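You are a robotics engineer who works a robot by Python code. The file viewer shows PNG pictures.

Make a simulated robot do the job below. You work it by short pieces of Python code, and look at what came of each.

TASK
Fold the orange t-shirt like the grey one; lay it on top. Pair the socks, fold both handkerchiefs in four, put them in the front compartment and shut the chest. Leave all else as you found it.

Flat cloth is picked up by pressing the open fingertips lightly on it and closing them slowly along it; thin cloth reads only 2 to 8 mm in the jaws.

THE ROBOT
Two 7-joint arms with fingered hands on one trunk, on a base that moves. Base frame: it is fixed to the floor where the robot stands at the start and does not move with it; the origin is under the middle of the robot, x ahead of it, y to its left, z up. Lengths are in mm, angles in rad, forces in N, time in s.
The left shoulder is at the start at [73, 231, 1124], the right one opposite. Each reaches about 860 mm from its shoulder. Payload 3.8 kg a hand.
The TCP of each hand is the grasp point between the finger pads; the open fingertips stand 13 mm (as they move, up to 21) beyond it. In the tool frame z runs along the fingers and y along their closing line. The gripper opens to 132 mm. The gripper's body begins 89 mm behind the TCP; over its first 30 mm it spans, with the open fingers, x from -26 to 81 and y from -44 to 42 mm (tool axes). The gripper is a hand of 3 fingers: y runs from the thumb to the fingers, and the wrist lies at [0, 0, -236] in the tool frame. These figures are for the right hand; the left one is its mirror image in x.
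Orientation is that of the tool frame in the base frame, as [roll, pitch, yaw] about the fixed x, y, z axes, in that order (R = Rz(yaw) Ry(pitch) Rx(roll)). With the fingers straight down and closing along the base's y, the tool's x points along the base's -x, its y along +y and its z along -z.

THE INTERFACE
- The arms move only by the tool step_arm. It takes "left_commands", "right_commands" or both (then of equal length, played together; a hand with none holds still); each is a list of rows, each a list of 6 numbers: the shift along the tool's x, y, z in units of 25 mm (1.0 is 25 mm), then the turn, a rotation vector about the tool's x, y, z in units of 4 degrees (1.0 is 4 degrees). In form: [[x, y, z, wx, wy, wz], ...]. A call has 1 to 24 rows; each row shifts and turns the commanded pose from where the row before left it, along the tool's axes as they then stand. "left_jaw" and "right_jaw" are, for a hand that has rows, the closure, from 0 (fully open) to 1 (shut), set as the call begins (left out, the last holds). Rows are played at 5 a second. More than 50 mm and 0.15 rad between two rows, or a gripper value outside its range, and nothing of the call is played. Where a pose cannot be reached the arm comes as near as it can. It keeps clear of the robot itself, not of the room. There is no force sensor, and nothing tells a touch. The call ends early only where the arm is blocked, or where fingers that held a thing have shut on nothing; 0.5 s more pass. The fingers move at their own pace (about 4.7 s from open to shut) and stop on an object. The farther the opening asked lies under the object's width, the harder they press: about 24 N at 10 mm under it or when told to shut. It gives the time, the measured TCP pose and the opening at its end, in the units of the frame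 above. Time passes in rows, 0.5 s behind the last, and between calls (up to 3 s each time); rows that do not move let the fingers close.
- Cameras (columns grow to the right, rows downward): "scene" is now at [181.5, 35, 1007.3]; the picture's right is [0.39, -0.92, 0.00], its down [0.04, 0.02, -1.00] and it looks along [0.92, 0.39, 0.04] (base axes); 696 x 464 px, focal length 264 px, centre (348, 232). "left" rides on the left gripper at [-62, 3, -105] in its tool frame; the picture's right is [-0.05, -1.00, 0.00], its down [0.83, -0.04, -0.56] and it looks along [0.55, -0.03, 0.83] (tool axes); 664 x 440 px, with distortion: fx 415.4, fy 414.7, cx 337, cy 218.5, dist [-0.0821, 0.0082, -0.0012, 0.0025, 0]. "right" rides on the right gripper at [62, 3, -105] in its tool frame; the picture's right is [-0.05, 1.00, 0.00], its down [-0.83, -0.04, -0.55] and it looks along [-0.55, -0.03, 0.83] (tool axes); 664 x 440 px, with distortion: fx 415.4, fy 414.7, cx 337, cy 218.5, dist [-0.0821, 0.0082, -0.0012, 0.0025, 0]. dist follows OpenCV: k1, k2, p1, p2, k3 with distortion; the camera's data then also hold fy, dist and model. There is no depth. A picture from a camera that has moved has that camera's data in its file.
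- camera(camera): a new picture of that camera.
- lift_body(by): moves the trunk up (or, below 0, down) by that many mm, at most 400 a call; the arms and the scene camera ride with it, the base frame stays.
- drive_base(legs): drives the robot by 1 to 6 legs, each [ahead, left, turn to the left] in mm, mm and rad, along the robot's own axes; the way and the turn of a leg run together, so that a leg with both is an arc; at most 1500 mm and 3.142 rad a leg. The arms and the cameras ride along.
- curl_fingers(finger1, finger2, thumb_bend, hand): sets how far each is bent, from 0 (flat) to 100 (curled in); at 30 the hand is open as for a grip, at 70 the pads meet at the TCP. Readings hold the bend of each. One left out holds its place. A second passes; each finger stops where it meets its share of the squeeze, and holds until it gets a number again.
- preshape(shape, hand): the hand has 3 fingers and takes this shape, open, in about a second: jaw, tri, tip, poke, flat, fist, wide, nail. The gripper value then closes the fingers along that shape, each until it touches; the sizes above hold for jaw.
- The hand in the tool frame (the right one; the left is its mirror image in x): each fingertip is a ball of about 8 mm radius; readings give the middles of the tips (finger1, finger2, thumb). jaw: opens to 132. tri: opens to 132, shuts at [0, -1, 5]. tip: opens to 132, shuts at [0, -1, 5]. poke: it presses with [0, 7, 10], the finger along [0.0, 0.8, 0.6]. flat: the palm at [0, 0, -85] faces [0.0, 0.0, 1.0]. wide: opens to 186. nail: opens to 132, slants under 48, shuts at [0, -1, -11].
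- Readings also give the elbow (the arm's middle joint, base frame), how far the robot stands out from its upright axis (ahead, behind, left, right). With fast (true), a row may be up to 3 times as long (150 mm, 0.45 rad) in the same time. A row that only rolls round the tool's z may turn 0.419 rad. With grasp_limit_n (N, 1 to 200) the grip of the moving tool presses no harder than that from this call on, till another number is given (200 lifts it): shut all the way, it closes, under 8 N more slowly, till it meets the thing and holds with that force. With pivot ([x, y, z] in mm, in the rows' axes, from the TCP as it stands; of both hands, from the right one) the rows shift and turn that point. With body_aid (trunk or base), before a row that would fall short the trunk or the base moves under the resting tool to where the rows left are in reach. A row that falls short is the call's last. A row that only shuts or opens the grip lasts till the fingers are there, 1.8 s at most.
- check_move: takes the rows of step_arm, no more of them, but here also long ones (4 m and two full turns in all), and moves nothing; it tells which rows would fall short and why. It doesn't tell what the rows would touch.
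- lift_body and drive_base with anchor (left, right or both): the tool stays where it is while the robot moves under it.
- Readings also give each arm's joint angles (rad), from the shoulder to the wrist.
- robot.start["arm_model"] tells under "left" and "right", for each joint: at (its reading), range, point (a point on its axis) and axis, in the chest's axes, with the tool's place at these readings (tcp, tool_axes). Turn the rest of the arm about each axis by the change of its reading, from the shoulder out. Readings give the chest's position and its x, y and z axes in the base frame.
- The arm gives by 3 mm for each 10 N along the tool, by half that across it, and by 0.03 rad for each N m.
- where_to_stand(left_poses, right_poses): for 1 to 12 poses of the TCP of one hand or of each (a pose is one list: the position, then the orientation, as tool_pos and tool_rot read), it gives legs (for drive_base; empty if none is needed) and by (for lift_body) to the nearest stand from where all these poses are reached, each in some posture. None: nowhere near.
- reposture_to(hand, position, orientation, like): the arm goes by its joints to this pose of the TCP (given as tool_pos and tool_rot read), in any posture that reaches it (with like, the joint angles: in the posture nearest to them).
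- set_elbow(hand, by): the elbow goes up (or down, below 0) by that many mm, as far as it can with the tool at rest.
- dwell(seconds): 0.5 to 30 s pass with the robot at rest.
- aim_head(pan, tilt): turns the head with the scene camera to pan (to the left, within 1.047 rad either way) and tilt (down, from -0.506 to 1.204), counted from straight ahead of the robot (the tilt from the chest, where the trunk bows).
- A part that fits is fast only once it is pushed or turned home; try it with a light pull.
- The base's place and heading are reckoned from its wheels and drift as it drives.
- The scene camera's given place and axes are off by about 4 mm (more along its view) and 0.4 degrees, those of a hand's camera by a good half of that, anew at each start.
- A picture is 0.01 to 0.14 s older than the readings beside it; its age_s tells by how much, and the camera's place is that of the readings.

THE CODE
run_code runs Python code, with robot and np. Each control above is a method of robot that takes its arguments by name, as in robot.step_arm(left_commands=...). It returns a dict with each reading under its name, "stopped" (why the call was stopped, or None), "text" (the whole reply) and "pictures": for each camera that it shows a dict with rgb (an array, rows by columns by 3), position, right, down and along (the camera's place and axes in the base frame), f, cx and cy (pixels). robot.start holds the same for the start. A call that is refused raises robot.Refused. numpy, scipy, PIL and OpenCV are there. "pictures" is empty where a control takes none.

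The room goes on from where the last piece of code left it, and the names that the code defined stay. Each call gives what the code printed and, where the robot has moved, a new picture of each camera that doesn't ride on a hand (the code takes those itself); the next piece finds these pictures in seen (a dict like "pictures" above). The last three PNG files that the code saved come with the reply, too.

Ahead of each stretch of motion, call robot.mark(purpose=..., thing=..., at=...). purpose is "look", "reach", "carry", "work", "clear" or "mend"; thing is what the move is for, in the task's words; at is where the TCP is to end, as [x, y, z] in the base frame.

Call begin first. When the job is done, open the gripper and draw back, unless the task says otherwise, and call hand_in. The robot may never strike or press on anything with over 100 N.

Request:
begin()

```text
The code runs in /workdir/runs/start0.
time: 0.0
left_tool_pos: [350.2, 265.9, 1206.7]
left_tool_rot: [-3.136, -0.002, -3.136]
left_gripper_width: 131.8
left_shape: jaw
left_bend: [30.0, 30.0, 30.0]
left_fingertips: [[-11.0, 74.3, 4.6], [12.2, 73.9, 5.1], [-0.5, -75.7, 3.3]]
left_joint angles: [2.864, 1.541, -1.618, 1.833, -0.81, 2.005, -0.56]
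left_elbow: [192.0, 476.1, 1298.9]
right_tool_pos: [353.5, -109.4, 1100.8]
right_tool_rot: [-3.136, -0.003, -3.136]
right_gripper_width: 131.8
right_shape: jaw
right_bend: [30.0, 30.0, 30.0]
right_fingertips: [[11.7, 73.9, 5.0], [-11.7, 73.7, 4.8], [0.2, -74.7, 4.2]]
right_joint angles: [2.473, 1.178, -1.306, 2.046, 2.227, -1.693, -0.106]
right_elbow: [301.1, -398.0, 1284.0]
trunk travel left (down, up): [-398.0, 83.0]
robot x, y, heading: [-1.1, 1.6, -0.001]
stands out: [440.0, 280.0, 550.0, 460.0]
chest position: [34.1, -0.0, 1099.0]
chest axes: [[0.9132, 0.0, -0.4074], [0.0, 1.0, 0.0], [0.4074, 0.0, 0.9132]]
head pan, tilt: [0.398, -0.04]
at 0 s; pictures: scene
```

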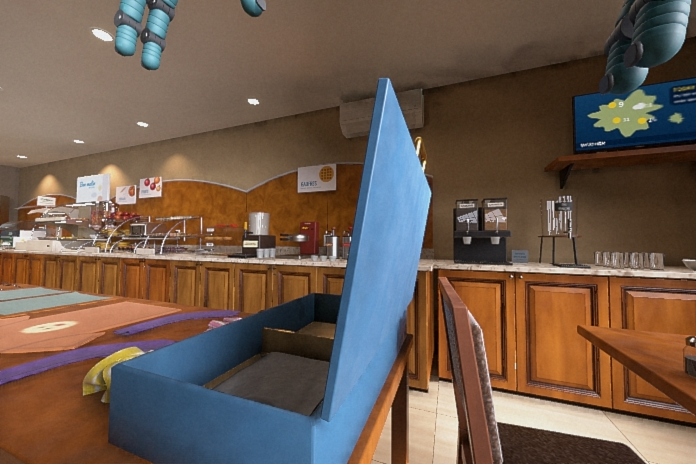

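```python
import numpy as np, cv2, json, time
from PIL import Image
print(robot.start.keys())
print({k:v for k,v in robot.start['pictures']['scene'].items() if k!='rgb'})
print(robot.start['arm_model'])
for c in ['left','right']:
    r=robot.camera(camera=c)
    p=r['pictures'][c]
    print({k:v for k,v in p.items() if k!='rgb'})
    Image.fromarray(p['rgb']).save(f'{c}.png')
print(r['text'])
print([m for m in dir(robot) if not m.startswith('_')])
```

```text
dict_keys(['stopped', 'text', 'time', 'left_tool_pos', 'left_tool_rot', 'left_gripper_width', 'left_shape', 'left_bend', 'left_fingertips', 'left_joint angles', 'left_elbow', 'right_tool_pos', 'right_tool_rot', 'right_gripper_width', 'right_shape', 'right_bend', 'right_fingertips', 'right_joint angles', 'right_elbow', 'trunk travel left (down, up)', 'robot x, y, heading', 'stands out', 'chest position', 'chest axes', 'head pan, tilt', 'pictures', 'arm_model'])
{'position': array([ 181.5,   35. , 1007.3]), 'right': array([ 0.3876, -0.9218,  0.    ]), 'down': array([ 0.037 ,  0.0156, -0.9992]), 'along': array([0.9211, 0.3873, 0.0402]), 'f': 263.6, 'cx': 348.0, 'cy': 232.0, 'age_s': 0.037}
{'left': {'at': [2.86391, 1.54095, -1.61879, 1.8319, -0.80948, 2.00503, -0.55973], 'range': [[-1.15192, 2.96706], [-0.40143, 2.56563], [-2.56563, 2.56563], [0.03491, 2.51327], [-2.86234, 2.86234], [-2.00713, 2.00713], [-3.00197, 3.00197]], 'point': [[20.0, 173.9, 0.0], [25.6, 231.1, 38.2], [34.2, 309.6, 94.0], [63.3, 475.8, 246.8], [94.0, 421.9, 324.8], [149.0, 267.3, 443.3], [171.3, 267.0, 393.0]], 'axis': [[0.0, -0.9553, -0.2955], [-0.9617, -0.081, 0.2619], [-0.0888, -0.8118, -0.5772], [0.9481, 0.1086, -0.2987], [-0.2719, 0.7639, -0.5852], [0.7732, 0.5355, 0.3397], [-0.4053, 0.0054, 0.9141]], 'slides': [False, False, False, False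, False, False, False], 'tcp': [244.8, 266.0, 227.2], 'tool_axes': [[-0.9142, -0.0053, -0.4053], [-0.0027, 1.0, -0.007], [0.4053, -0.0054, -0.9141]]}, 'right': {'at': [2.47226, 1.1781, -1.30551, 2.04587, 2.22739, -1.69297, -0.10699], 'range': [[-1.15192, 2.96706], [-0.40143, 2.56563], [-2.56563, 2.56563], [0.03491, 2.51327], [-2.86234, 2.86234], [-2.00713, 2.00713], [-3.00197, 3.00197]], 'point': [[20.0, -173.9, 0.0], [32.7, -232.2, 34.8], [71.0, -288.9, 103.0], [167.9, -397.5, 278.0], [186.2, -307.9, 317.9], [195.4, -108.0, 347.8], [217.6, -108.3, 297.5]], 'axis': [[0.0, -0.9553, 0.2955], [0.7843, -0.1833, -0.5927], [0.3962, -0.5871, 0.7059], [-0.882, -0.0298, 0.4703], [0.0456, 0.9879, 0.1482], [0.9099, -0.1023, 0.4021], [0.4037, -0.0048, -0.9149]], 'slides': [False, False, False, False, False, False, False], 'tcp': [290.8, -109.2, 131.6], 'tool_axes': [[-0.9149, -0.0045, -0.4037], [-0.0022, 1.0, -0.0062], [0.4037, -0.0048, -0.9149]]}}
{'position': array([ 412.8,  269.8, 1311.2]), 'right': array([ 0.0572, -0.9984,  0.0058]), 'down': array([-0.8293, -0.0442,  0.5571]), 'along': array([-0.556 , -0.0366, -0.8304]), 'f': 415.4, 'cx': 337.0, 'cy': 218.5, 'fy': 414.7, 'dist': array([-0.0821,  0.0082, -0.0012,  0.0025,  0.    ]), 'model': 'radial', 'age_s': 0.028}
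{'position': array([ 291.6, -105.1, 1206.1]), 'right': array([ 0.0476,  0.9989, -0.0057]), 'down': array([ 0.8329, -0.0366,  0.5522]), 'along': array([ 0.5513, -0.0311, -0.8337]), 'f': 415.4, 'cx': 337.0, 'cy': 218.5, 'fy': 414.7, 'dist': array([-0.0821,  0.0082, -0.0012,  0.0025,  0.    ]), 'model': 'radial', 'age_s': 0.028}
taken
['Refused', 'start']
at 0 s; pictures: left.png, right.png
```

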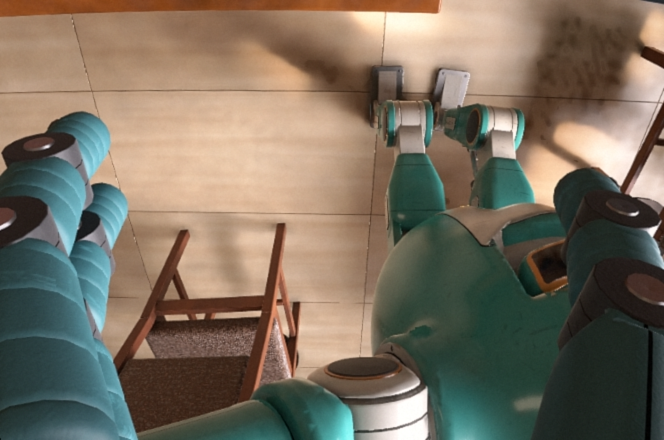

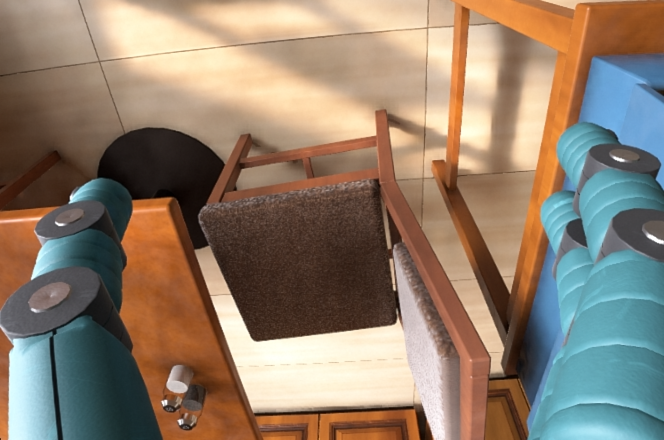

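```python
robot.mark(purpose="look", thing="table with clothes", at=[350,266,1207])
r=robot.aim_head(pan=0.85, tilt=0.25)
print(r['text'])
print({k:v for k,v in r['pictures']['scene'].items() if k!='rgb'})
```

```text
time: 1.3
left_tool_pos: [350.3, 265.9, 1206.7]
left_tool_rot: [-3.136, -0.002, -3.136]
left_gripper_width: 131.8
left_shape: jaw
left_bend: [30.0, 30.0, 30.0]
left_fingertips: [[-11.0, 74.3, 4.6], [12.2, 73.9, 5.1], [-0.5, -75.7, 3.3]]
left_joint angles: [2.864, 1.541, -1.618, 1.833, -0.81, 2.005, -0.56]
left_elbow: [192.0, 476.1, 1298.9]
right_tool_pos: [353.5, -109.4, 1100.8]
right_tool_rot: [-3.136, -0.003, -3.136]
right_gripper_width: 131.8
right_shape: jaw
right_bend: [30.0, 30.0, 30.0]
right_fingertips: [[11.7, 73.9, 5.0], [-11.7, 73.7, 4.8], [0.2, -74.7, 4.2]]
right_joint angles: [2.473, 1.178, -1.306, 2.046, 2.227, -1.693, -0.106]
right_elbow: [301.1, -398.0, 1284.0]
trunk travel left (down, up): [-398.0, 83.0]
robot x, y, heading: [-1.1, 1.6, -0.001]
stands out: [440.0, 280.0, 550.0, 460.0]
chest position: [34.1, -0.0, 1099.0]
chest axes: [[0.9132, 0.0, -0.4074], [0.0, 1.0, 0.0], [0.4074, 0.0, 0.9132]]
head pan, tilt: [0.801, 0.25]
cut short: leg 1
Traceback (most recent call last):
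  File "code2", line 5, in <module>
    print({k:v for k,v in r['pictures']['scene'].items() if k!='rgb'})
                          ~~~~~~~~~~~~~^^^^^^^^^
KeyError: 'scene'
at 1 s; pictures: scene
```

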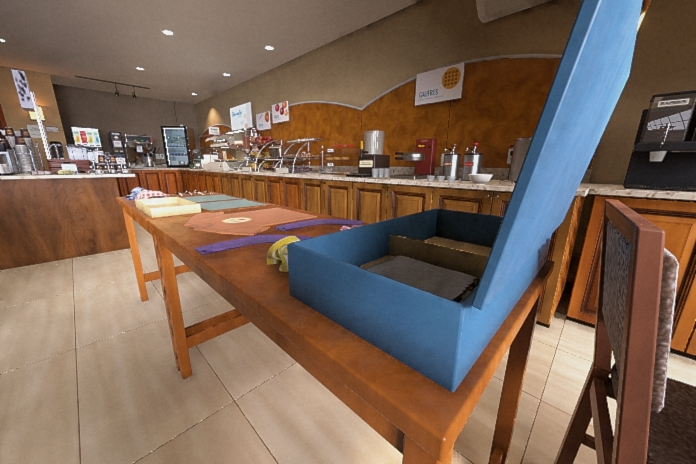

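```python
def info(p): return {k:(np.round(v,4).tolist() if isinstance(v,np.ndarray) else v) for k,v in p.items() if k!='rgb'}
def crop(p,x0,y0,x1,y1,s=4,name='crop.png',grid=True):
    im=p['rgb'] if isinstance(p,dict) else p
    c=cv2.resize(im[y0:y1,x0:x1],None,fx=s,fy=s,interpolation=cv2.INTER_CUBIC).copy()
    if grid:
        st=20 if s>=3 else 50
        for x in range((x0//st+1)*st,x1,st):
            X=int((x-x0+0.5)*s); cv2.line(c,(X,0),(X,8),(255,255,0),1); cv2.putText(c,str(x),(X-12,20),cv2.FONT_HERSHEY_SIMPLEX,0.38,(255,255,0),1)
        for y in range((y0//st+1)*st,y1,st):
            Y=int((y-y0+0.5)*s); cv2.line(c,(0,Y),(8,Y),(255,255,0),1); cv2.putText(c,str(y),(10,Y+4),cv2.FONT_HERSHEY_SIMPLEX,0.38,(255,255,0),1)
    Image.fromarray(c).save(name)
S0=robot.start['pictures']['scene']; S1=seen['scene']
print(info(S1))
crop(S1,100,160,400,300,4,'a.png')
crop(S1,260,160,580,420,3,'b.png')
crop(S0,0,260,440,464,3,'c.png')
```

```text
{'position': [164.2, 67.9, 980.3], 'right': [0.7181, -0.696, 0.0], 'down': [-0.1723, -0.1778, -0.9689], 'along': [0.6743, 0.6957, -0.2476], 'f': 263.6, 'cx': 348.0, 'cy': 232.0, 'age_s': 0.043}
at 1 s; pictures: a.png, b.png, c.png
```

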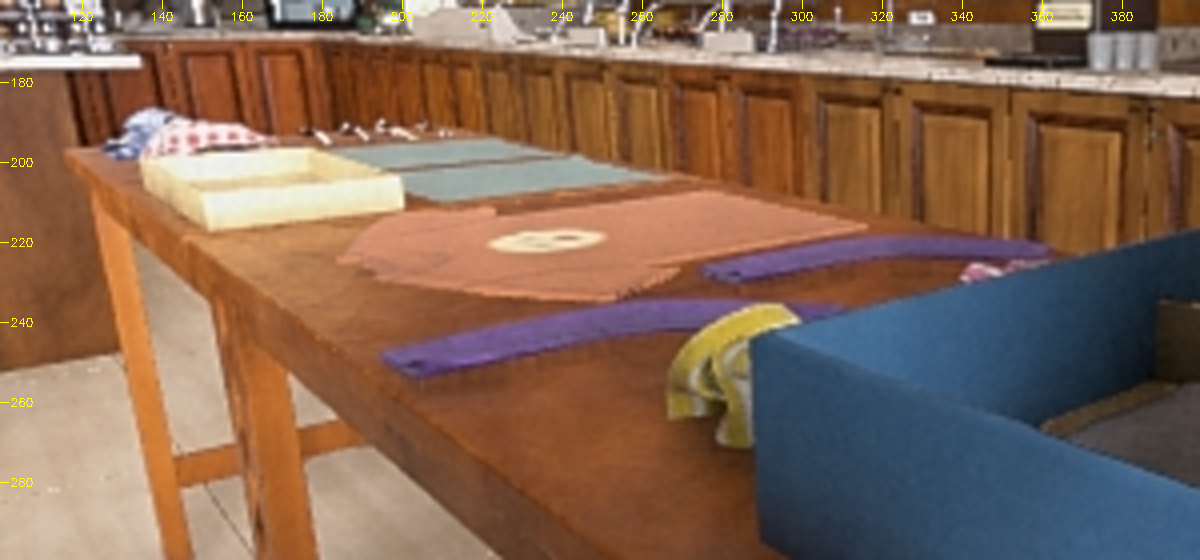

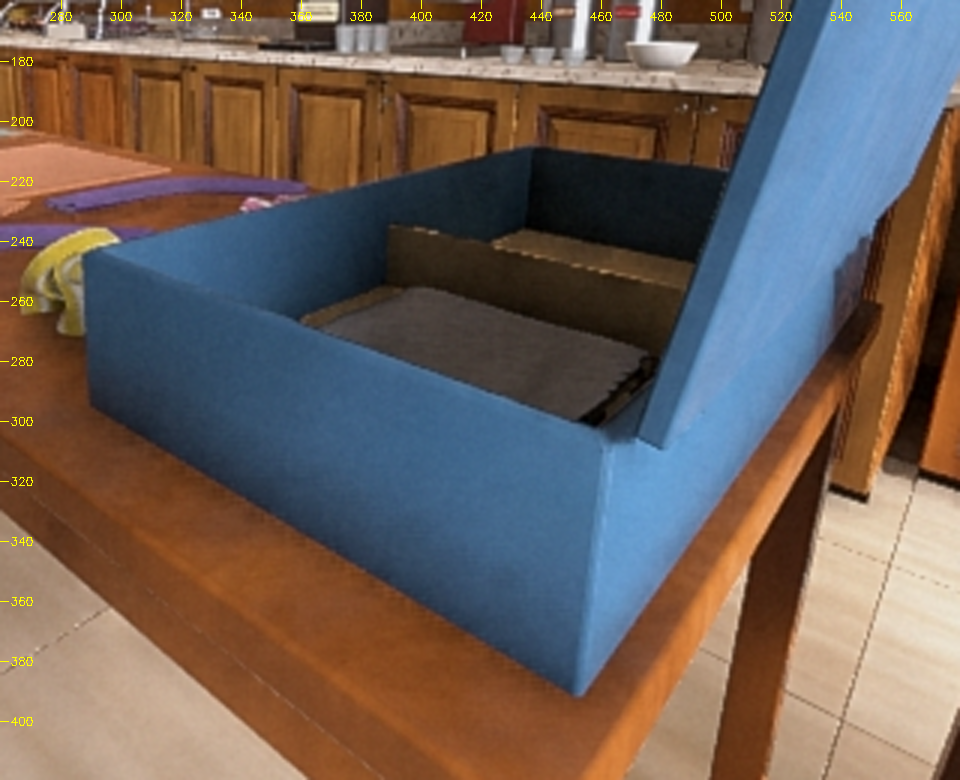

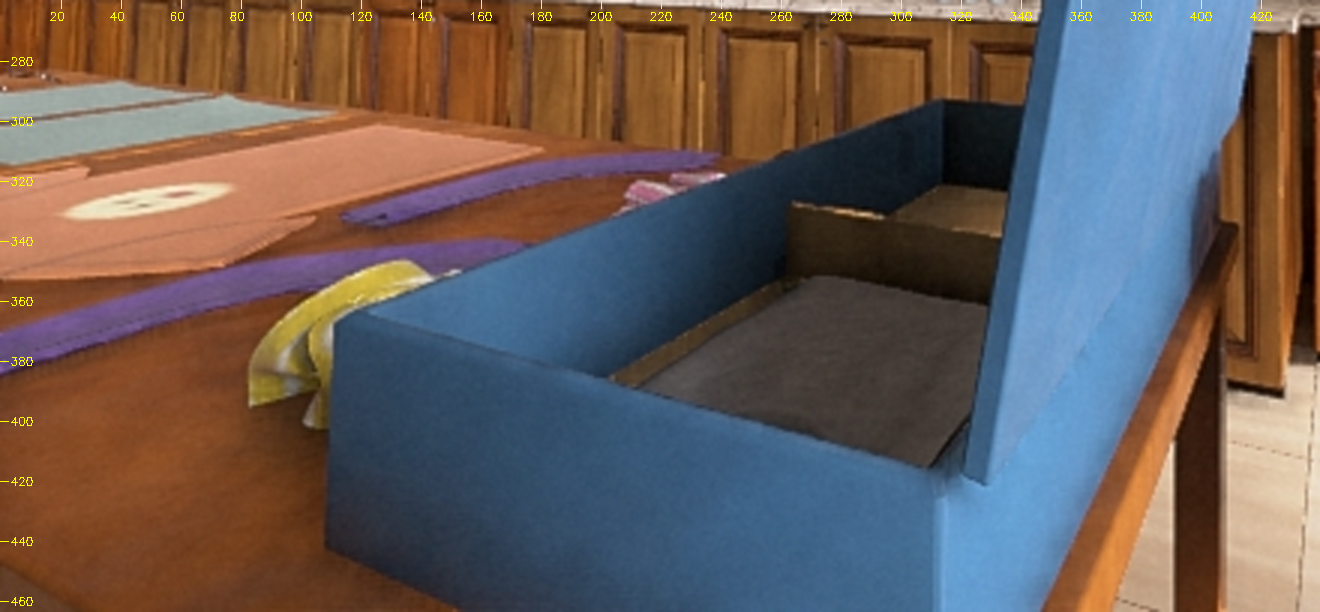

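```python
def ray(p,u,v):
    fx=p['f']; fy=p.get('fy',fx)
    if 'dist' in p:
        K=np.array([[fx,0,p['cx']],[0,fy,p['cy']],[0,0,1.]])
        x,y=cv2.undistortPoints(np.array([[[u,v]]],float),K,np.array(p['dist'],float))[0,0]
    else: x,y=(u-p['cx'])/fx,(v-p['cy'])/fy
    d=np.array(p['along'])+x*np.array(p['right'])+y*np.array(p['down'])
    return np.array(p['position'],float),d/np.linalg.norm(d)
def onz(p,u,v,z):
    o,d=ray(p,u,v); return o+d*(z-o[2])/d[2]
def proj(p,X):
    X=np.atleast_2d(np.array(X,float))-p['position']
    c=np.stack([X@p['right'],X@p['down'],X@p['along']],1)
    x=c[:,0]/c[:,2]; y=c[:,1]/c[:,2]
    if 'dist' in p:
        k1,k2,p1,p2,k3=p['dist']; r2=x*x+y*y; f=1+k1*r2+k2*r2*r2+k3*r2**3
        x,y=x*f+2*p1*x*y+p2*(r2+2*x*x), y*f+p1*(r2+2*y*y)+2*p2*x*y
    return np.stack([p['f']*x+p['cx'],p.get('fy',p['f'])*y+p['cy']],1),c[:,2]
def tri(*obs):
    A=np.zeros((3,3)); b=np.zeros(3); rs=[]
    for p,u,v in obs:
        o,d=ray(p,u,v); M=np.eye(3)-np.outer(d,d); A+=M; b+=M@o; rs.append((o,d))
    X=np.linalg.solve(A,b)
    return X,[round(float(np.linalg.norm(np.cross(X-o,d))),1) for o,d in rs]
np.set_printoptions(precision=1,suppress=True)
print('foot',onz(S1,186,378,0),onz(S1,143,301,0))
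print('chest near-left top',tri((S0,111.5,366),(S1,288,244)))
print('chest near-left bottom',tri((S0,108,442),(S1,289.5,294)))
print('chest far-left top',tri((S0,314,293),(S1,437,208.5)))
print('chest near-right top',tri((S0,312.5,419),(S1,460,305)))
print('sock toe', tri((S0,114,332),(S1,275,227)))
for z in (700,720,740,760,780,800):
    print(z,[onz(S1,*q,z) for q in [(116,197),(289.5,294),(453,391),(552,262),(144,222),(430,440)]])
```

```text
foot [ 336.1 1349.1    0. ] [ 302.5 2396.2    0. ]
chest near-left top (array([350.3, 382. , 873.2]), [1.2, 1.2])
chest near-left bottom (array([350.5, 385.4, 793.6]), [0.0, 0.0])
chest far-left top (array([815. , 401.4, 868.7]), [1.2, 1.2])
chest near-right top (array([371.3, 145.8, 865.6]), [0.1, 0.1])
sock toe (array([542.3, 773.4, 799.9]), [1.0, 1.0])
700 [array([ 317.7, 3206.3,  700. ]), array([443.9, 544.4, 700. ]), array([452.7, 172.7, 700. ]), array([1112.3,  175.1,  700. ]), array([ 330.5, 1717.8,  700. ]), array([375.2, 161.8, 700. ])]
720 [array([ 306.8, 2982.4,  720. ]), array([423.9, 510.4, 720. ]), array([432.1, 165.3, 720. ]), array([1044.6,  167.4,  720. ]), array([ 318.6, 1600.1,  720. ]), array([360.1, 155.1, 720. ])]
740 [array([ 295.8, 2758.5,  740. ]), array([404. , 476.4, 740. ]), array([411.5, 157.8, 740. ]), array([977. , 159.8, 740. ]), array([ 306.8, 1482.4,  740. ]), array([345. , 148.4, 740. ])]
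760 [array([ 284.9, 2534.5,  760. ]), array([384. , 442.4, 760. ]), array([391. , 150.3, 760. ]), array([909.3, 152.1, 760. ]), array([ 294.9, 1364.6,  760. ]), array([330. , 141.7, 760. ])]
780 [array([ 273.9, 2310.6,  780. ]), array([364. , 408.4, 780. ]), array([370.4, 142.8, 780. ]), array([841.7, 144.5, 780. ]), array([ 283. , 1246.9,  780. ]), array([314.9, 135. , 780. ])]
800 [array([ 263. , 2086.7,  800. ]), array([344.1, 374.4, 800. ]), array([349.8, 135.3, 800. ]), array([774. , 136.8, 800. ]), array([ 271.2, 1129.2,  800. ]), array([299.9, 128.3, 800. ])]
at 1 s; pictures: none, as the robot has not moved
```

```python
L0=robot.camera(camera='left')['pictures']['left']; R0=robot.camera(camera='right')['pictures']['right']
print('feet',onz(L0,373,67,0),onz(L0,403,66,0),onz(L0,440,69,0),onz(L0,470,72,0))
print('chair legs',onz(L0,184,232,0),onz(L0,281,226,0),onz(L0,297,303,0))
for z in (450,):
    print('chair seat',onz(L0,158,307,z),onz(L0,275,300,z))
print('table edge',onz(L0,0,10,790),onz(L0,220,10,790),onz(L0,440,12,790))
print('table corner R',onz(R0,580,4,790),onz(R0,592,57,790),onz(R0,520,365,790))
print('chair R',onz(R0,381,112,0),onz(R0,244,136,0))
crop(L0,0,0,664,440,2,'a.png')
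```

```text
feet [102.6 133.7   0. ] [111.3  41.7   0. ] [109.7 -74.4   0. ] [ 107.1 -170.3    0. ]
chair legs [-561.2  809.2    0. ] [-511.3  425.4    0. ] [-925.   363.1    0. ]
chair seat [-510.3  747.1  450. ] [-457.4  394.8  450. ]
table edge [342.7 669.  790. ] [345.8 398.4 790. ] [357.1 144.8 790. ]
table corner R [338.9 114.6 790. ] [387.4 138.5 790. ] [864.1 160.7 790. ]
chair R [713.2  -0.6   0. ] [ 769.4 -424.     0. ]
at 1 s; pictures: a.png
```

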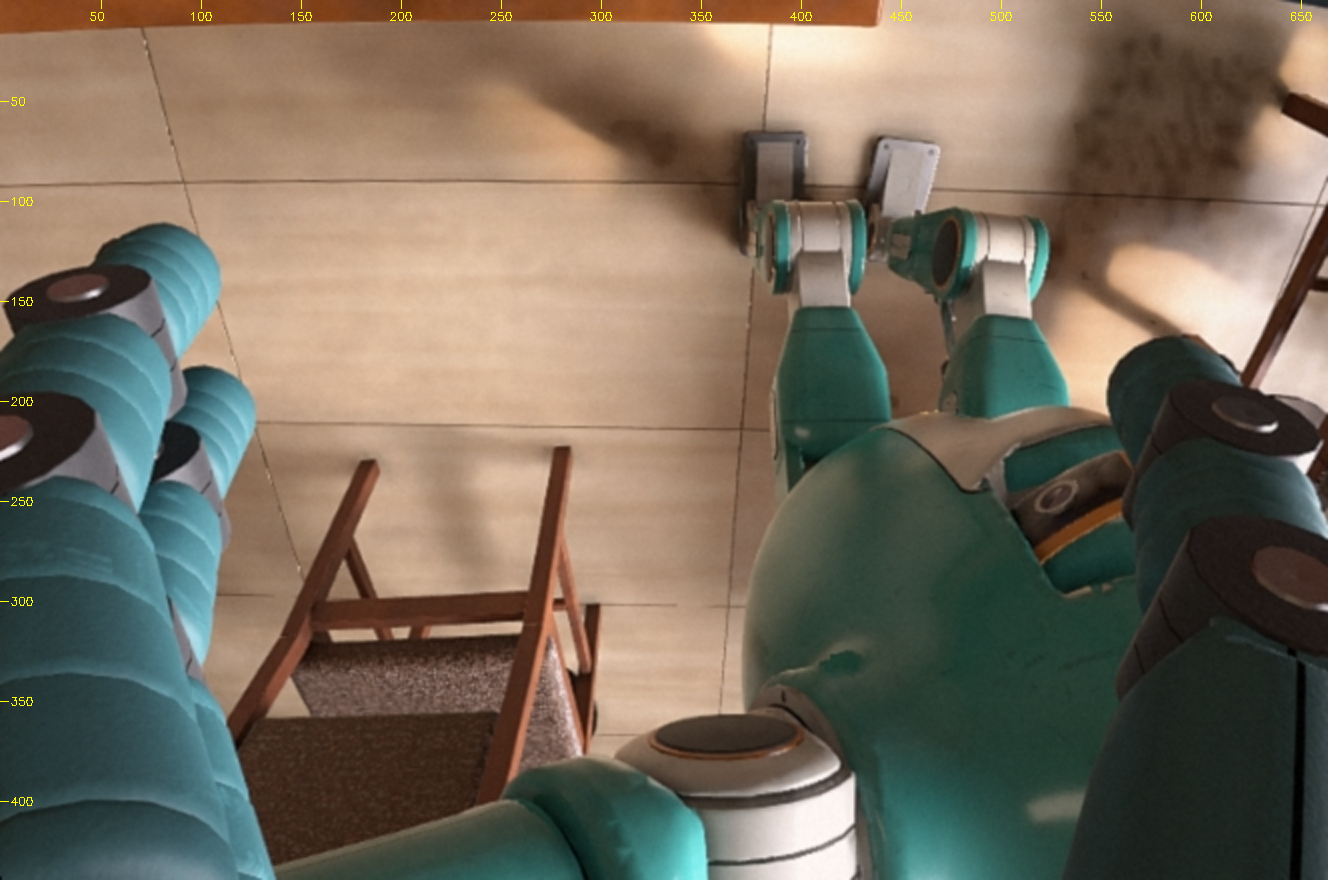

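```python
from scipy.spatial.transform import Rotation as Rot, Slerp
from scipy.optimize import least_squares
# lid corners
for x in (365,375):
    o,d=ray(S0,384,79); print('lid near top',o+d*(x-o[0])/d[0])
    o,d=ray(S0,327,420); print('lid near bottom',o+d*(x-o[0])/d[0])
for x in (815,):
    o,d=ray(S0,430,178); print('lid far top',o+d*(x-o[0])/d[0])
o,d=ray(S0,419,138); print('handle',o+d*(600-o[0])/d[0])
AM=robot.start['arm_model']
def fk_chest(side,q,full=False):
    m=AM[side]; R=np.eye(3); t=np.zeros(3); pts=[]
    for i in range(7):
        a=np.array(m['axis'][i]); a=a/np.linalg.norm(a); p=np.array(m['point'][i])
        pts.append(R@p+t)
        Ri=Rot.from_rotvec(a*(q[i]-m['at'][i])).as_matrix()
        t=t+R@(p-Ri@p); R=R@Ri
    P=R@np.array(m['tcp'])+t; Rt=R@np.array(m['tool_axes']).T
    return (P,Rt,pts) if full else (P,Rt)
ST=dict(robot.start)
def upd(r):
    for k,v in r.items():
        if k not in('pictures',): ST[k]=v
    return r
def chestT(): return np.array(ST['chest position']),np.array(ST['chest axes']).T
def fk(side,q,ch=None):
    c,C=ch or chestT(); P,R,pts=fk_chest(side,q,True); return c+C@P,C@R,[c+C@p for p in pts]
def pose(side): return np.array(ST[side+'_tool_pos'],float),Rot.from_euler('xyz',ST[side+'_tool_rot']).as_matrix()
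for s in ('left','right'):
    P,R,pts=fk(s,ST[s+'_joint angles']); print(P,pose(s)[0],np.round(R,2),np.array(pts))
```

```text
lid near top [ 365.    83.6 1126.8]
lid near bottom [365.  129.5 872.7]
lid near top [ 375.    86.3 1133.3]
lid near bottom [375.  134.6 865.3]
lid far top [ 815.    94.6 1157.3]
handle [ 600.    90.2 1171.2]
[ 350.1  265.9 1206.7] [ 350.2  265.9 1206.7] [[-1. -0. -0.]
 [-0.  1. -0.]
 [ 0. -0. -1.]] [[  52.4  173.9 1090.9]
 [  73.   231.1 1123.5]
 [ 103.6  309.6 1170.9]
 [ 192.4  475.8 1298.6]
 [ 252.1  421.8 1357.3]
 [ 350.4  267.1 1443.1]
 [ 350.3  266.8 1388.1]]
[ 353.3 -109.2 1100.8] [ 353.5 -109.4 1100.8] [[-1. -0. -0.]
 [-0.  1. -0.]
 [ 0. -0. -1.]] [[  52.4 -173.9 1090.9]
 [  78.1 -232.2 1117.5]
 [ 140.9 -288.9 1164.2]
 [ 300.6 -397.4 1284.6]
 [ 333.6 -307.8 1313.6]
 [ 354.1 -107.9 1337.1]
 [ 353.9 -108.2 1282.1]]
at 1 s; pictures: none, as the robot has not moved
```

```python
CMD={s:(pose(s)[0],Rot.from_euler('xyz',[np.pi,0,np.pi]).as_matrix()) for s in ('left','right')}
def sync(*sides):
    for s in sides or ('left','right'): CMD[s]=pose(s)
def brief(r=None):
    print('t',ST['time'],'stop',ST.get('stopped'),'base',ST['robot x, y, heading'],'chest',ST['chest position'],'bow',round(float(np.degrees(np.arcsin(-ST['chest axes'][0][2]))),1),'travel',ST['trunk travel left (down, up)'],'head',ST['head pan, tilt'])
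    for s in ('left','right'):
        P,R=pose(s); print(' ',s,P,np.round(ST[s+'_tool_rot'],3).tolist(),'w',ST[s+'_gripper_width'],'q',ST[s+'_joint angles'],'elb',ST[s+'_elbow'],'err',np.round(P-CMD[s][0],1),round(float(Rot.from_matrix(CMD[s][1].T@R).magnitude()),3))
    if r is not None:
        ex=[l for l in r['text'].split('\n') if l.split(':')[0] not in ST]
        if ex: print('  >>',ex)
def rows_from(P,R,poses):
    rows=[]
    for P2,R2 in poses:
        rows.append(list(map(float,np.r_[R.T@(P2-P)/25.,Rot.from_matrix(R.T@R2).as_rotvec()/np.radians(4)]))); P,R=P2,R2
    return rows
def line(a,b,n=None,v=40,w=0.12,ease=True):
    (P,R),(P2,R2)=a,b; P2=np.array(P2,float)
    rv=Rot.from_matrix(R.T@R2).as_rotvec()
    if n is None: n=max(1,int(np.ceil(max(np.linalg.norm(P2-P)/v,np.linalg.norm(rv)/w))))
    return [(P+(P2-P)*t,R@Rot.from_rotvec(rv*t).as_matrix()) for t in np.arange(1,n+1)/n]
def play(left=None,right=None,left_jaw=None,right_jaw=None,quiet=False,**kw):
    L={'left':left,'right':right}; n=max(len(v) for v in L.values() if v is not None)
    for s in L:
        if L[s] is not None: L[s]=list(L[s])+[L[s][-1]]*(n-len(L[s]))
    k=int(np.ceil(n/24)); edges=[round(i*n/k) for i in range(k+1)]
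    for i in range(k):
        a=dict(kw)
        for s,j in (('left',left_jaw),('right',right_jaw)):
            if L[s] is not None:
                a[s+'_commands']=rows_from(*CMD[s],L[s][edges[i]:edges[i+1]])
                if j is not None and i==0: a[s+'_jaw']=float(j)
        r=upd(robot.step_arm(**a))
        for s in L:
            if L[s] is not None: CMD[s]=L[s][edges[i+1]-1]
        extra=[l for l in r['text'].split('\n') if l.split(':')[0] not in ST]
        if r['stopped'] or any('short' in l for l in extra):
            print('!! STOPPED',r['stopped'],extra); brief(r); raise RuntimeError('stopped')
    if not quiet: brief(r)
    return r
def cam(c,name=None,s=2):
    p=robot.camera(camera=c)['pictures'][c]
    if name: crop(p,0,0,p['rgb'].shape[1],p['rgb'].shape[0],s,name)
    return p
robot.mark(purpose="look", thing="grey t-shirt in the chest", at=[353,250,1260])
r=upd(robot.lift_body(by=80)); sync(); brief(r)
```

```text
t 2.8 stop None base [-1.1, 1.6, -0.001] chest [-14.2, 0.0, 1181.1] bow 7.9 travel [-478.0, 3.0] head [0.801, 0.25]
  left [ 352.7  266.4 1283.3] [-3.134, -0.008, -3.136] w 131.8 q [2.262, 1.407, -1.349, 1.696, -0.92, 2.005, -0.639] elb [176.0, 463.0, 1378.0] err [0. 0. 0.] 0.0
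  right [ 355.4 -109.2 1177.4] [-3.133, -0.014, -3.135] w 131.8 q [1.82, 0.941, -0.894, 1.881, 2.007, -1.948, -0.103] elb [302.9, -376.1, 1296.0] err [0. 0. 0.] 0.0
at 3 s; pictures: scene
```

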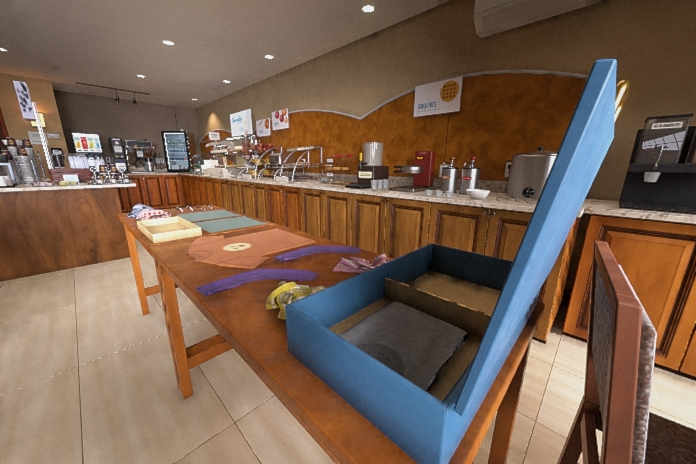

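```python
S2=seen['scene']; print(info(S2))
crop(S2,110,190,410,330,4,'a.png')
crop(S2,270,230,560,464,4,'b.png')
print('lid top',tri((S0,380,79),(S2,594,60)),tri((S0,390,79),(S2,616,60)))
print('chest near-left top',tri((S0,111.5,366),(S1,288,244),(S2,286,305)))
print('chest near-left bottom',tri((S0,108,442),(S1,289.5,294),(S2,288,351)))
print('chest far-left top',tri((S0,314,293),(S1,437,208.5),(S2,433,243)))
```

```text
{'position': [174.6, 67.9, 1088.8], 'right': [0.7182, -0.6959, -0.0005], 'down': [-0.173, -0.1779, -0.9687], 'along': [0.674, 0.6958, -0.2482], 'f': 263.6, 'cx': 348.0, 'cy': 232.0, 'age_s': 0.042}
lid top (array([ 391.8,   93.1, 1145.5]), [1.1, 1.1]) (array([ 390.6,   84.1, 1142.8]), [1.4, 1.4])
chest near-left top (array([378.1, 431.9, 855.7]), [4.0, 2.2, 2.2])
chest near-left bottom (array([375.2, 429.9, 767.3]), [3.2, 1.4, 1.9])
chest far-left top (array([895.8, 443.7, 854.3]), [4.8, 1.7, 3.7])
at 3 s; pictures: a.png, b.png
```

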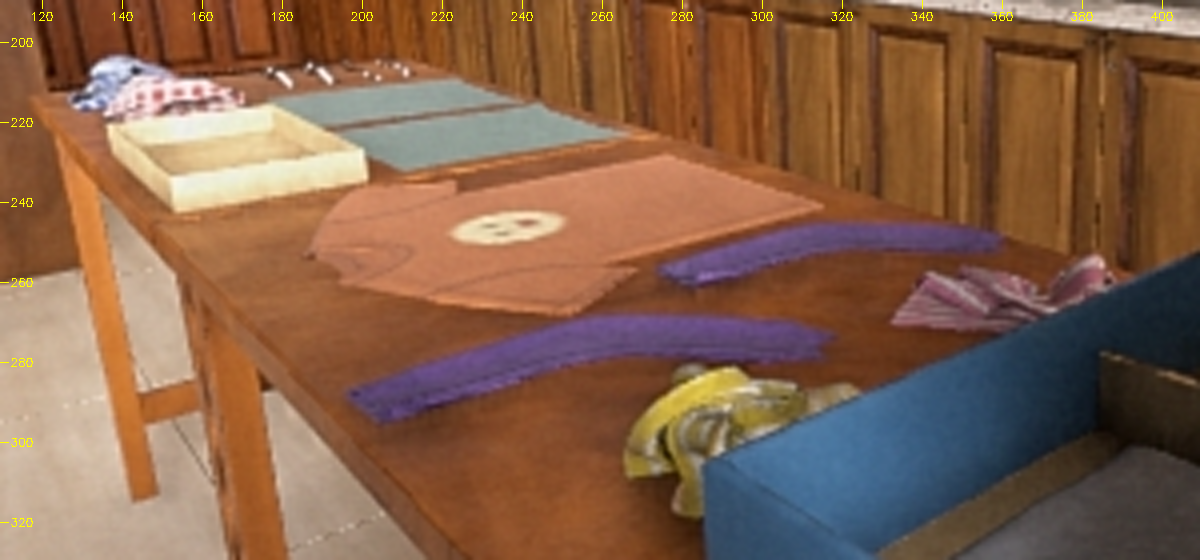

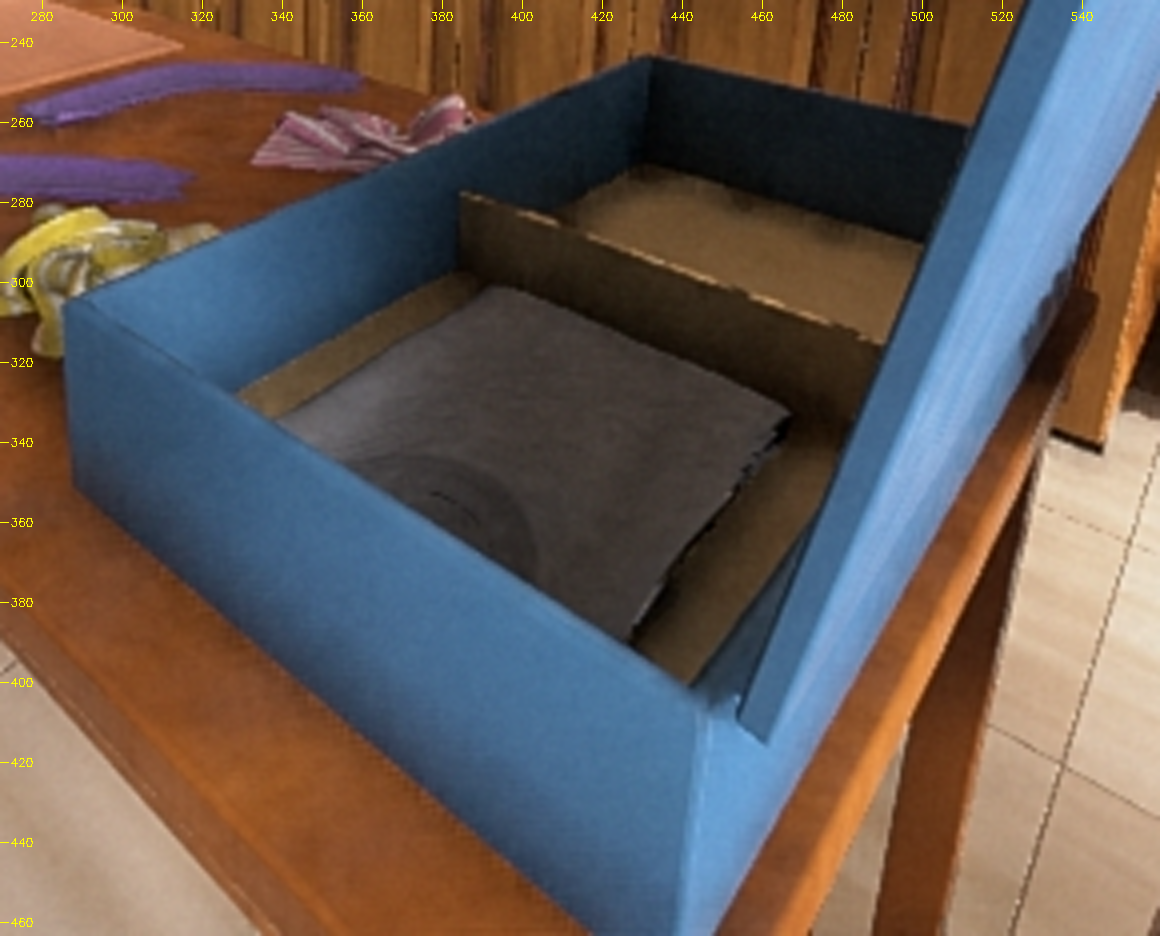

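```python
def Rdown(yaw=np.pi,pitch=0.,roll=0.):
    return Rot.from_euler('xyz',[np.pi+roll,pitch,yaw]).as_matrix()
tgt=line(CMD['right'],([335,-109,1215],Rdown()))
print(robot.check_move(right_commands=rows_from(*CMD['right'],tgt))['text'])
print('cabinet base',onz(S0,440,378,0),onz(S0,600,408,0),onz(S1,552,327,0), 'left counter',onz(S2,0,280,0),onz(S2,130,258,0))
```

```text
every row is in reach
right fingertips at the last pose, as now bent (base frame): [[321.0, -35.0, 1213.0], [345.0, -35.0, 1214.0], [333.0, -184.0, 1214.0]]
cabinet base [2295.1  180.7    0. ] [2296.5 -741.9    0. ] [2082.7  220.6    0. ] left counter [-610.4 4131.3    0. ] [ 374.3 4043.9    0. ]
at 3 s; pictures: scene
```

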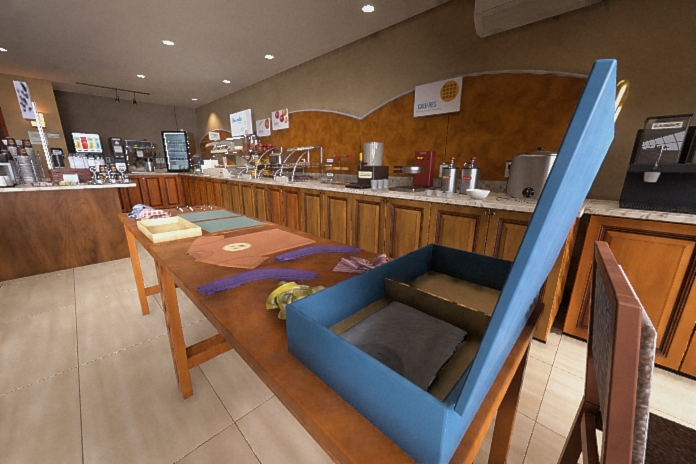

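```python
robot.mark(purpose="look", thing="grey t-shirt in the chest", at=[335,311,1215])
play(right=tgt)
r=upd(robot.drive_base(legs=[[0,420,0]])); sync(); brief(r)
R1=cam('right','a.png')
r=upd(robot.aim_head(pan=0.0,tilt=0.55)); brief(r)
```

```text
t 3.7 stop None base [-1.1, 1.6, -0.001] chest [-16.3, -0.0, 1181.9] bow 7.6 travel [-478.0, 3.0] head [0.801, 0.25]
  left [ 350.1  266.3 1286.3] [-3.135, 0.0, -3.138] w 131.8 q [2.264, 1.408, -1.351, 1.698, -0.92, 2.004, -0.639] elb [174.0, 462.8, 1380.0] err [-2.6 -0.1  3. ] 0.008
  right [ 332.4 -109.  1217.9] [3.138, 0.014, 3.14] w 131.8 q [1.983, 1.011, -0.981, 1.885, 2.129, -1.897, -0.098] elb [279.0, -381.9, 1341.9] err [-2.6  0.   2.9] 0.015
t 7.7 stop None base [1.6, 418.7, -0.007] chest [-14.9, 419.0, 1181.6] bow 7.7 travel [-479.0, 2.0] head [0.801, 0.25]
  left [ 352.1  683.4 1286.5] [-3.135, 0.0, 3.141] w 131.8 q [2.265, 1.408, -1.349, 1.698, -0.92, 2.005, -0.637] elb [176.9, 880.0, 1380.0] err [0. 0. 0.] 0.0
  right [ 332.9  308.6 1218.1] [3.14, 0.014, 3.135] w 131.8 q [1.984, 1.011, -0.979, 1.885, 2.129, -1.899, -0.096] elb [278.0, 34.9, 1342.1] err [0. 0. 0.] 0.0
t 9.2 stop None base [1.6, 418.3, -0.005] chest [-15.0, 418.1, 1181.7] bow 7.7 travel [-479.0, 2.0] head [0.002, 0.55]
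  left [ 351.9  682.2 1286.7] [-3.135, 0.0, 3.141] w 131.8 q [2.267, 1.408, -1.349, 1.698, -0.92, 2.005, -0.637] elb [176.9, 880.0, 1380.0] err [-0.2 -1.2  0.2] 0.0
  right [ 333.1  307.4 1218.1] [3.138, 0.014, 3.135] w 131.8 q [1.984, 1.011, -0.979, 1.885, 2.129, -1.899, -0.096] elb [278.0, 33.8, 1342.1] err [ 0.2 -1.2  0. ] 0.002
at 9 s; pictures: scene, a.png
```

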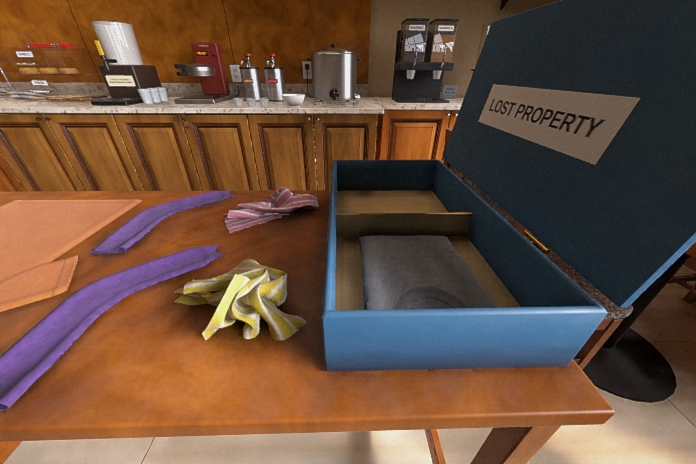

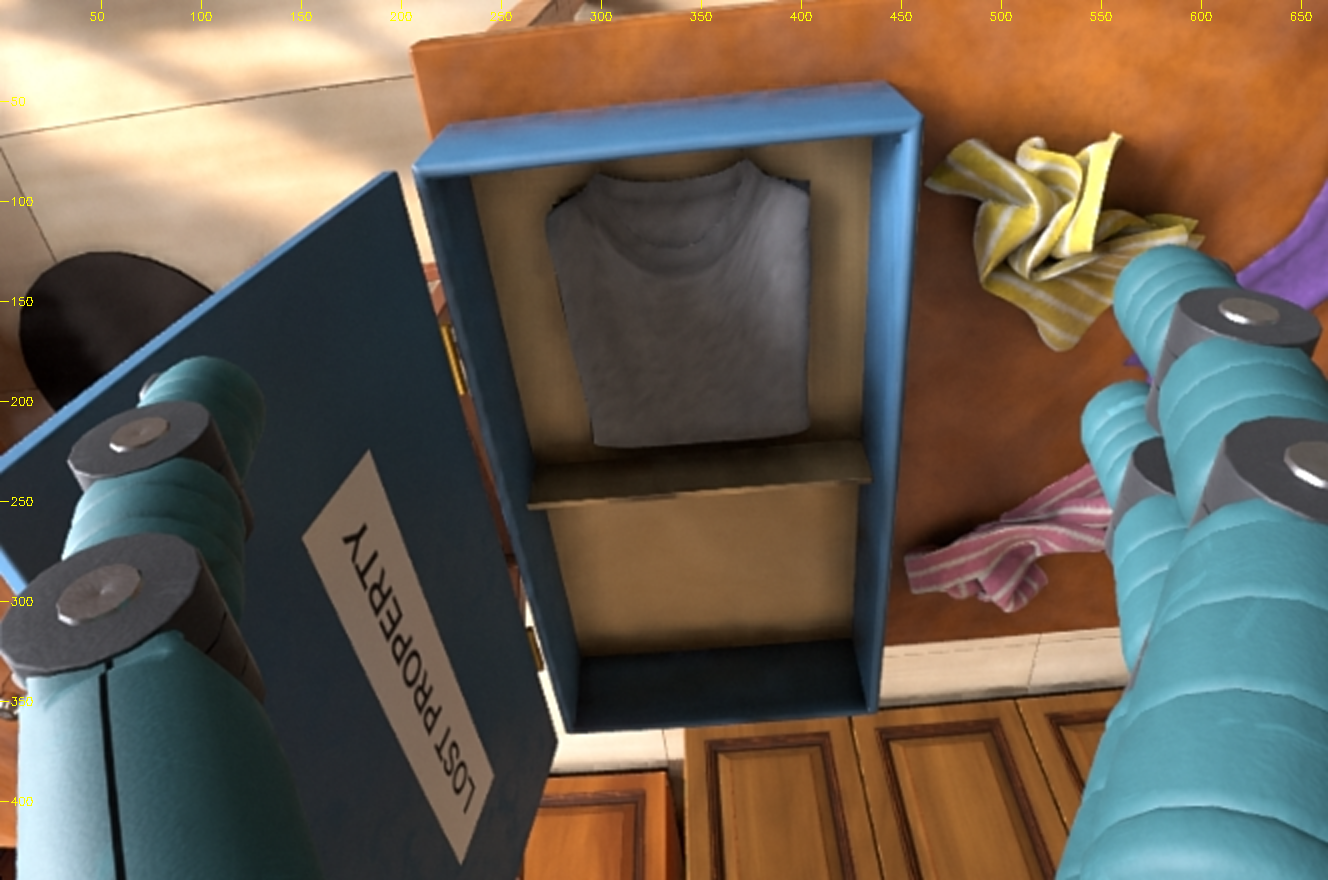

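```python
S3=seen['scene']; print(info(S3)); print(info(R1))
def enh(p,g=0.6):
    im=(np.clip(p['rgb']/255.,0,1)**g*255).astype(np.uint8); return im
crop(enh(R1,0.7),250,60,430,240,6,'a.png')
crop(enh(S3,0.7),320,200,520,330,6,'b.png')
crop(S3,300,140,660,440,3,'c.png')
```

```text
{'position': [199.5, 417.2, 1062.0], 'right': [-0.0032, -1.0, 0.0], 'down': [-0.523, 0.0017, -0.8523], 'along': [0.8523, -0.0028, -0.523], 'f': 263.6, 'cx': 348.0, 'cy': 232.0, 'age_s': 0.04}
{'position': [269.4, 312.5, 1322.3], 'right': [0.059, 0.9983, 0.0028], 'down': [0.8219, -0.0502, 0.5674], 'along': [0.5665, -0.0312, -0.8234], 'f': 415.4, 'cx': 337.0, 'cy': 218.5, 'fy': 414.7, 'dist': [-0.0821, 0.0082, -0.0012, 0.0025, 0.0], 'model': 'radial', 'age_s': 0.032}
at 9 s; pictures: a.png, b.png, c.png
```

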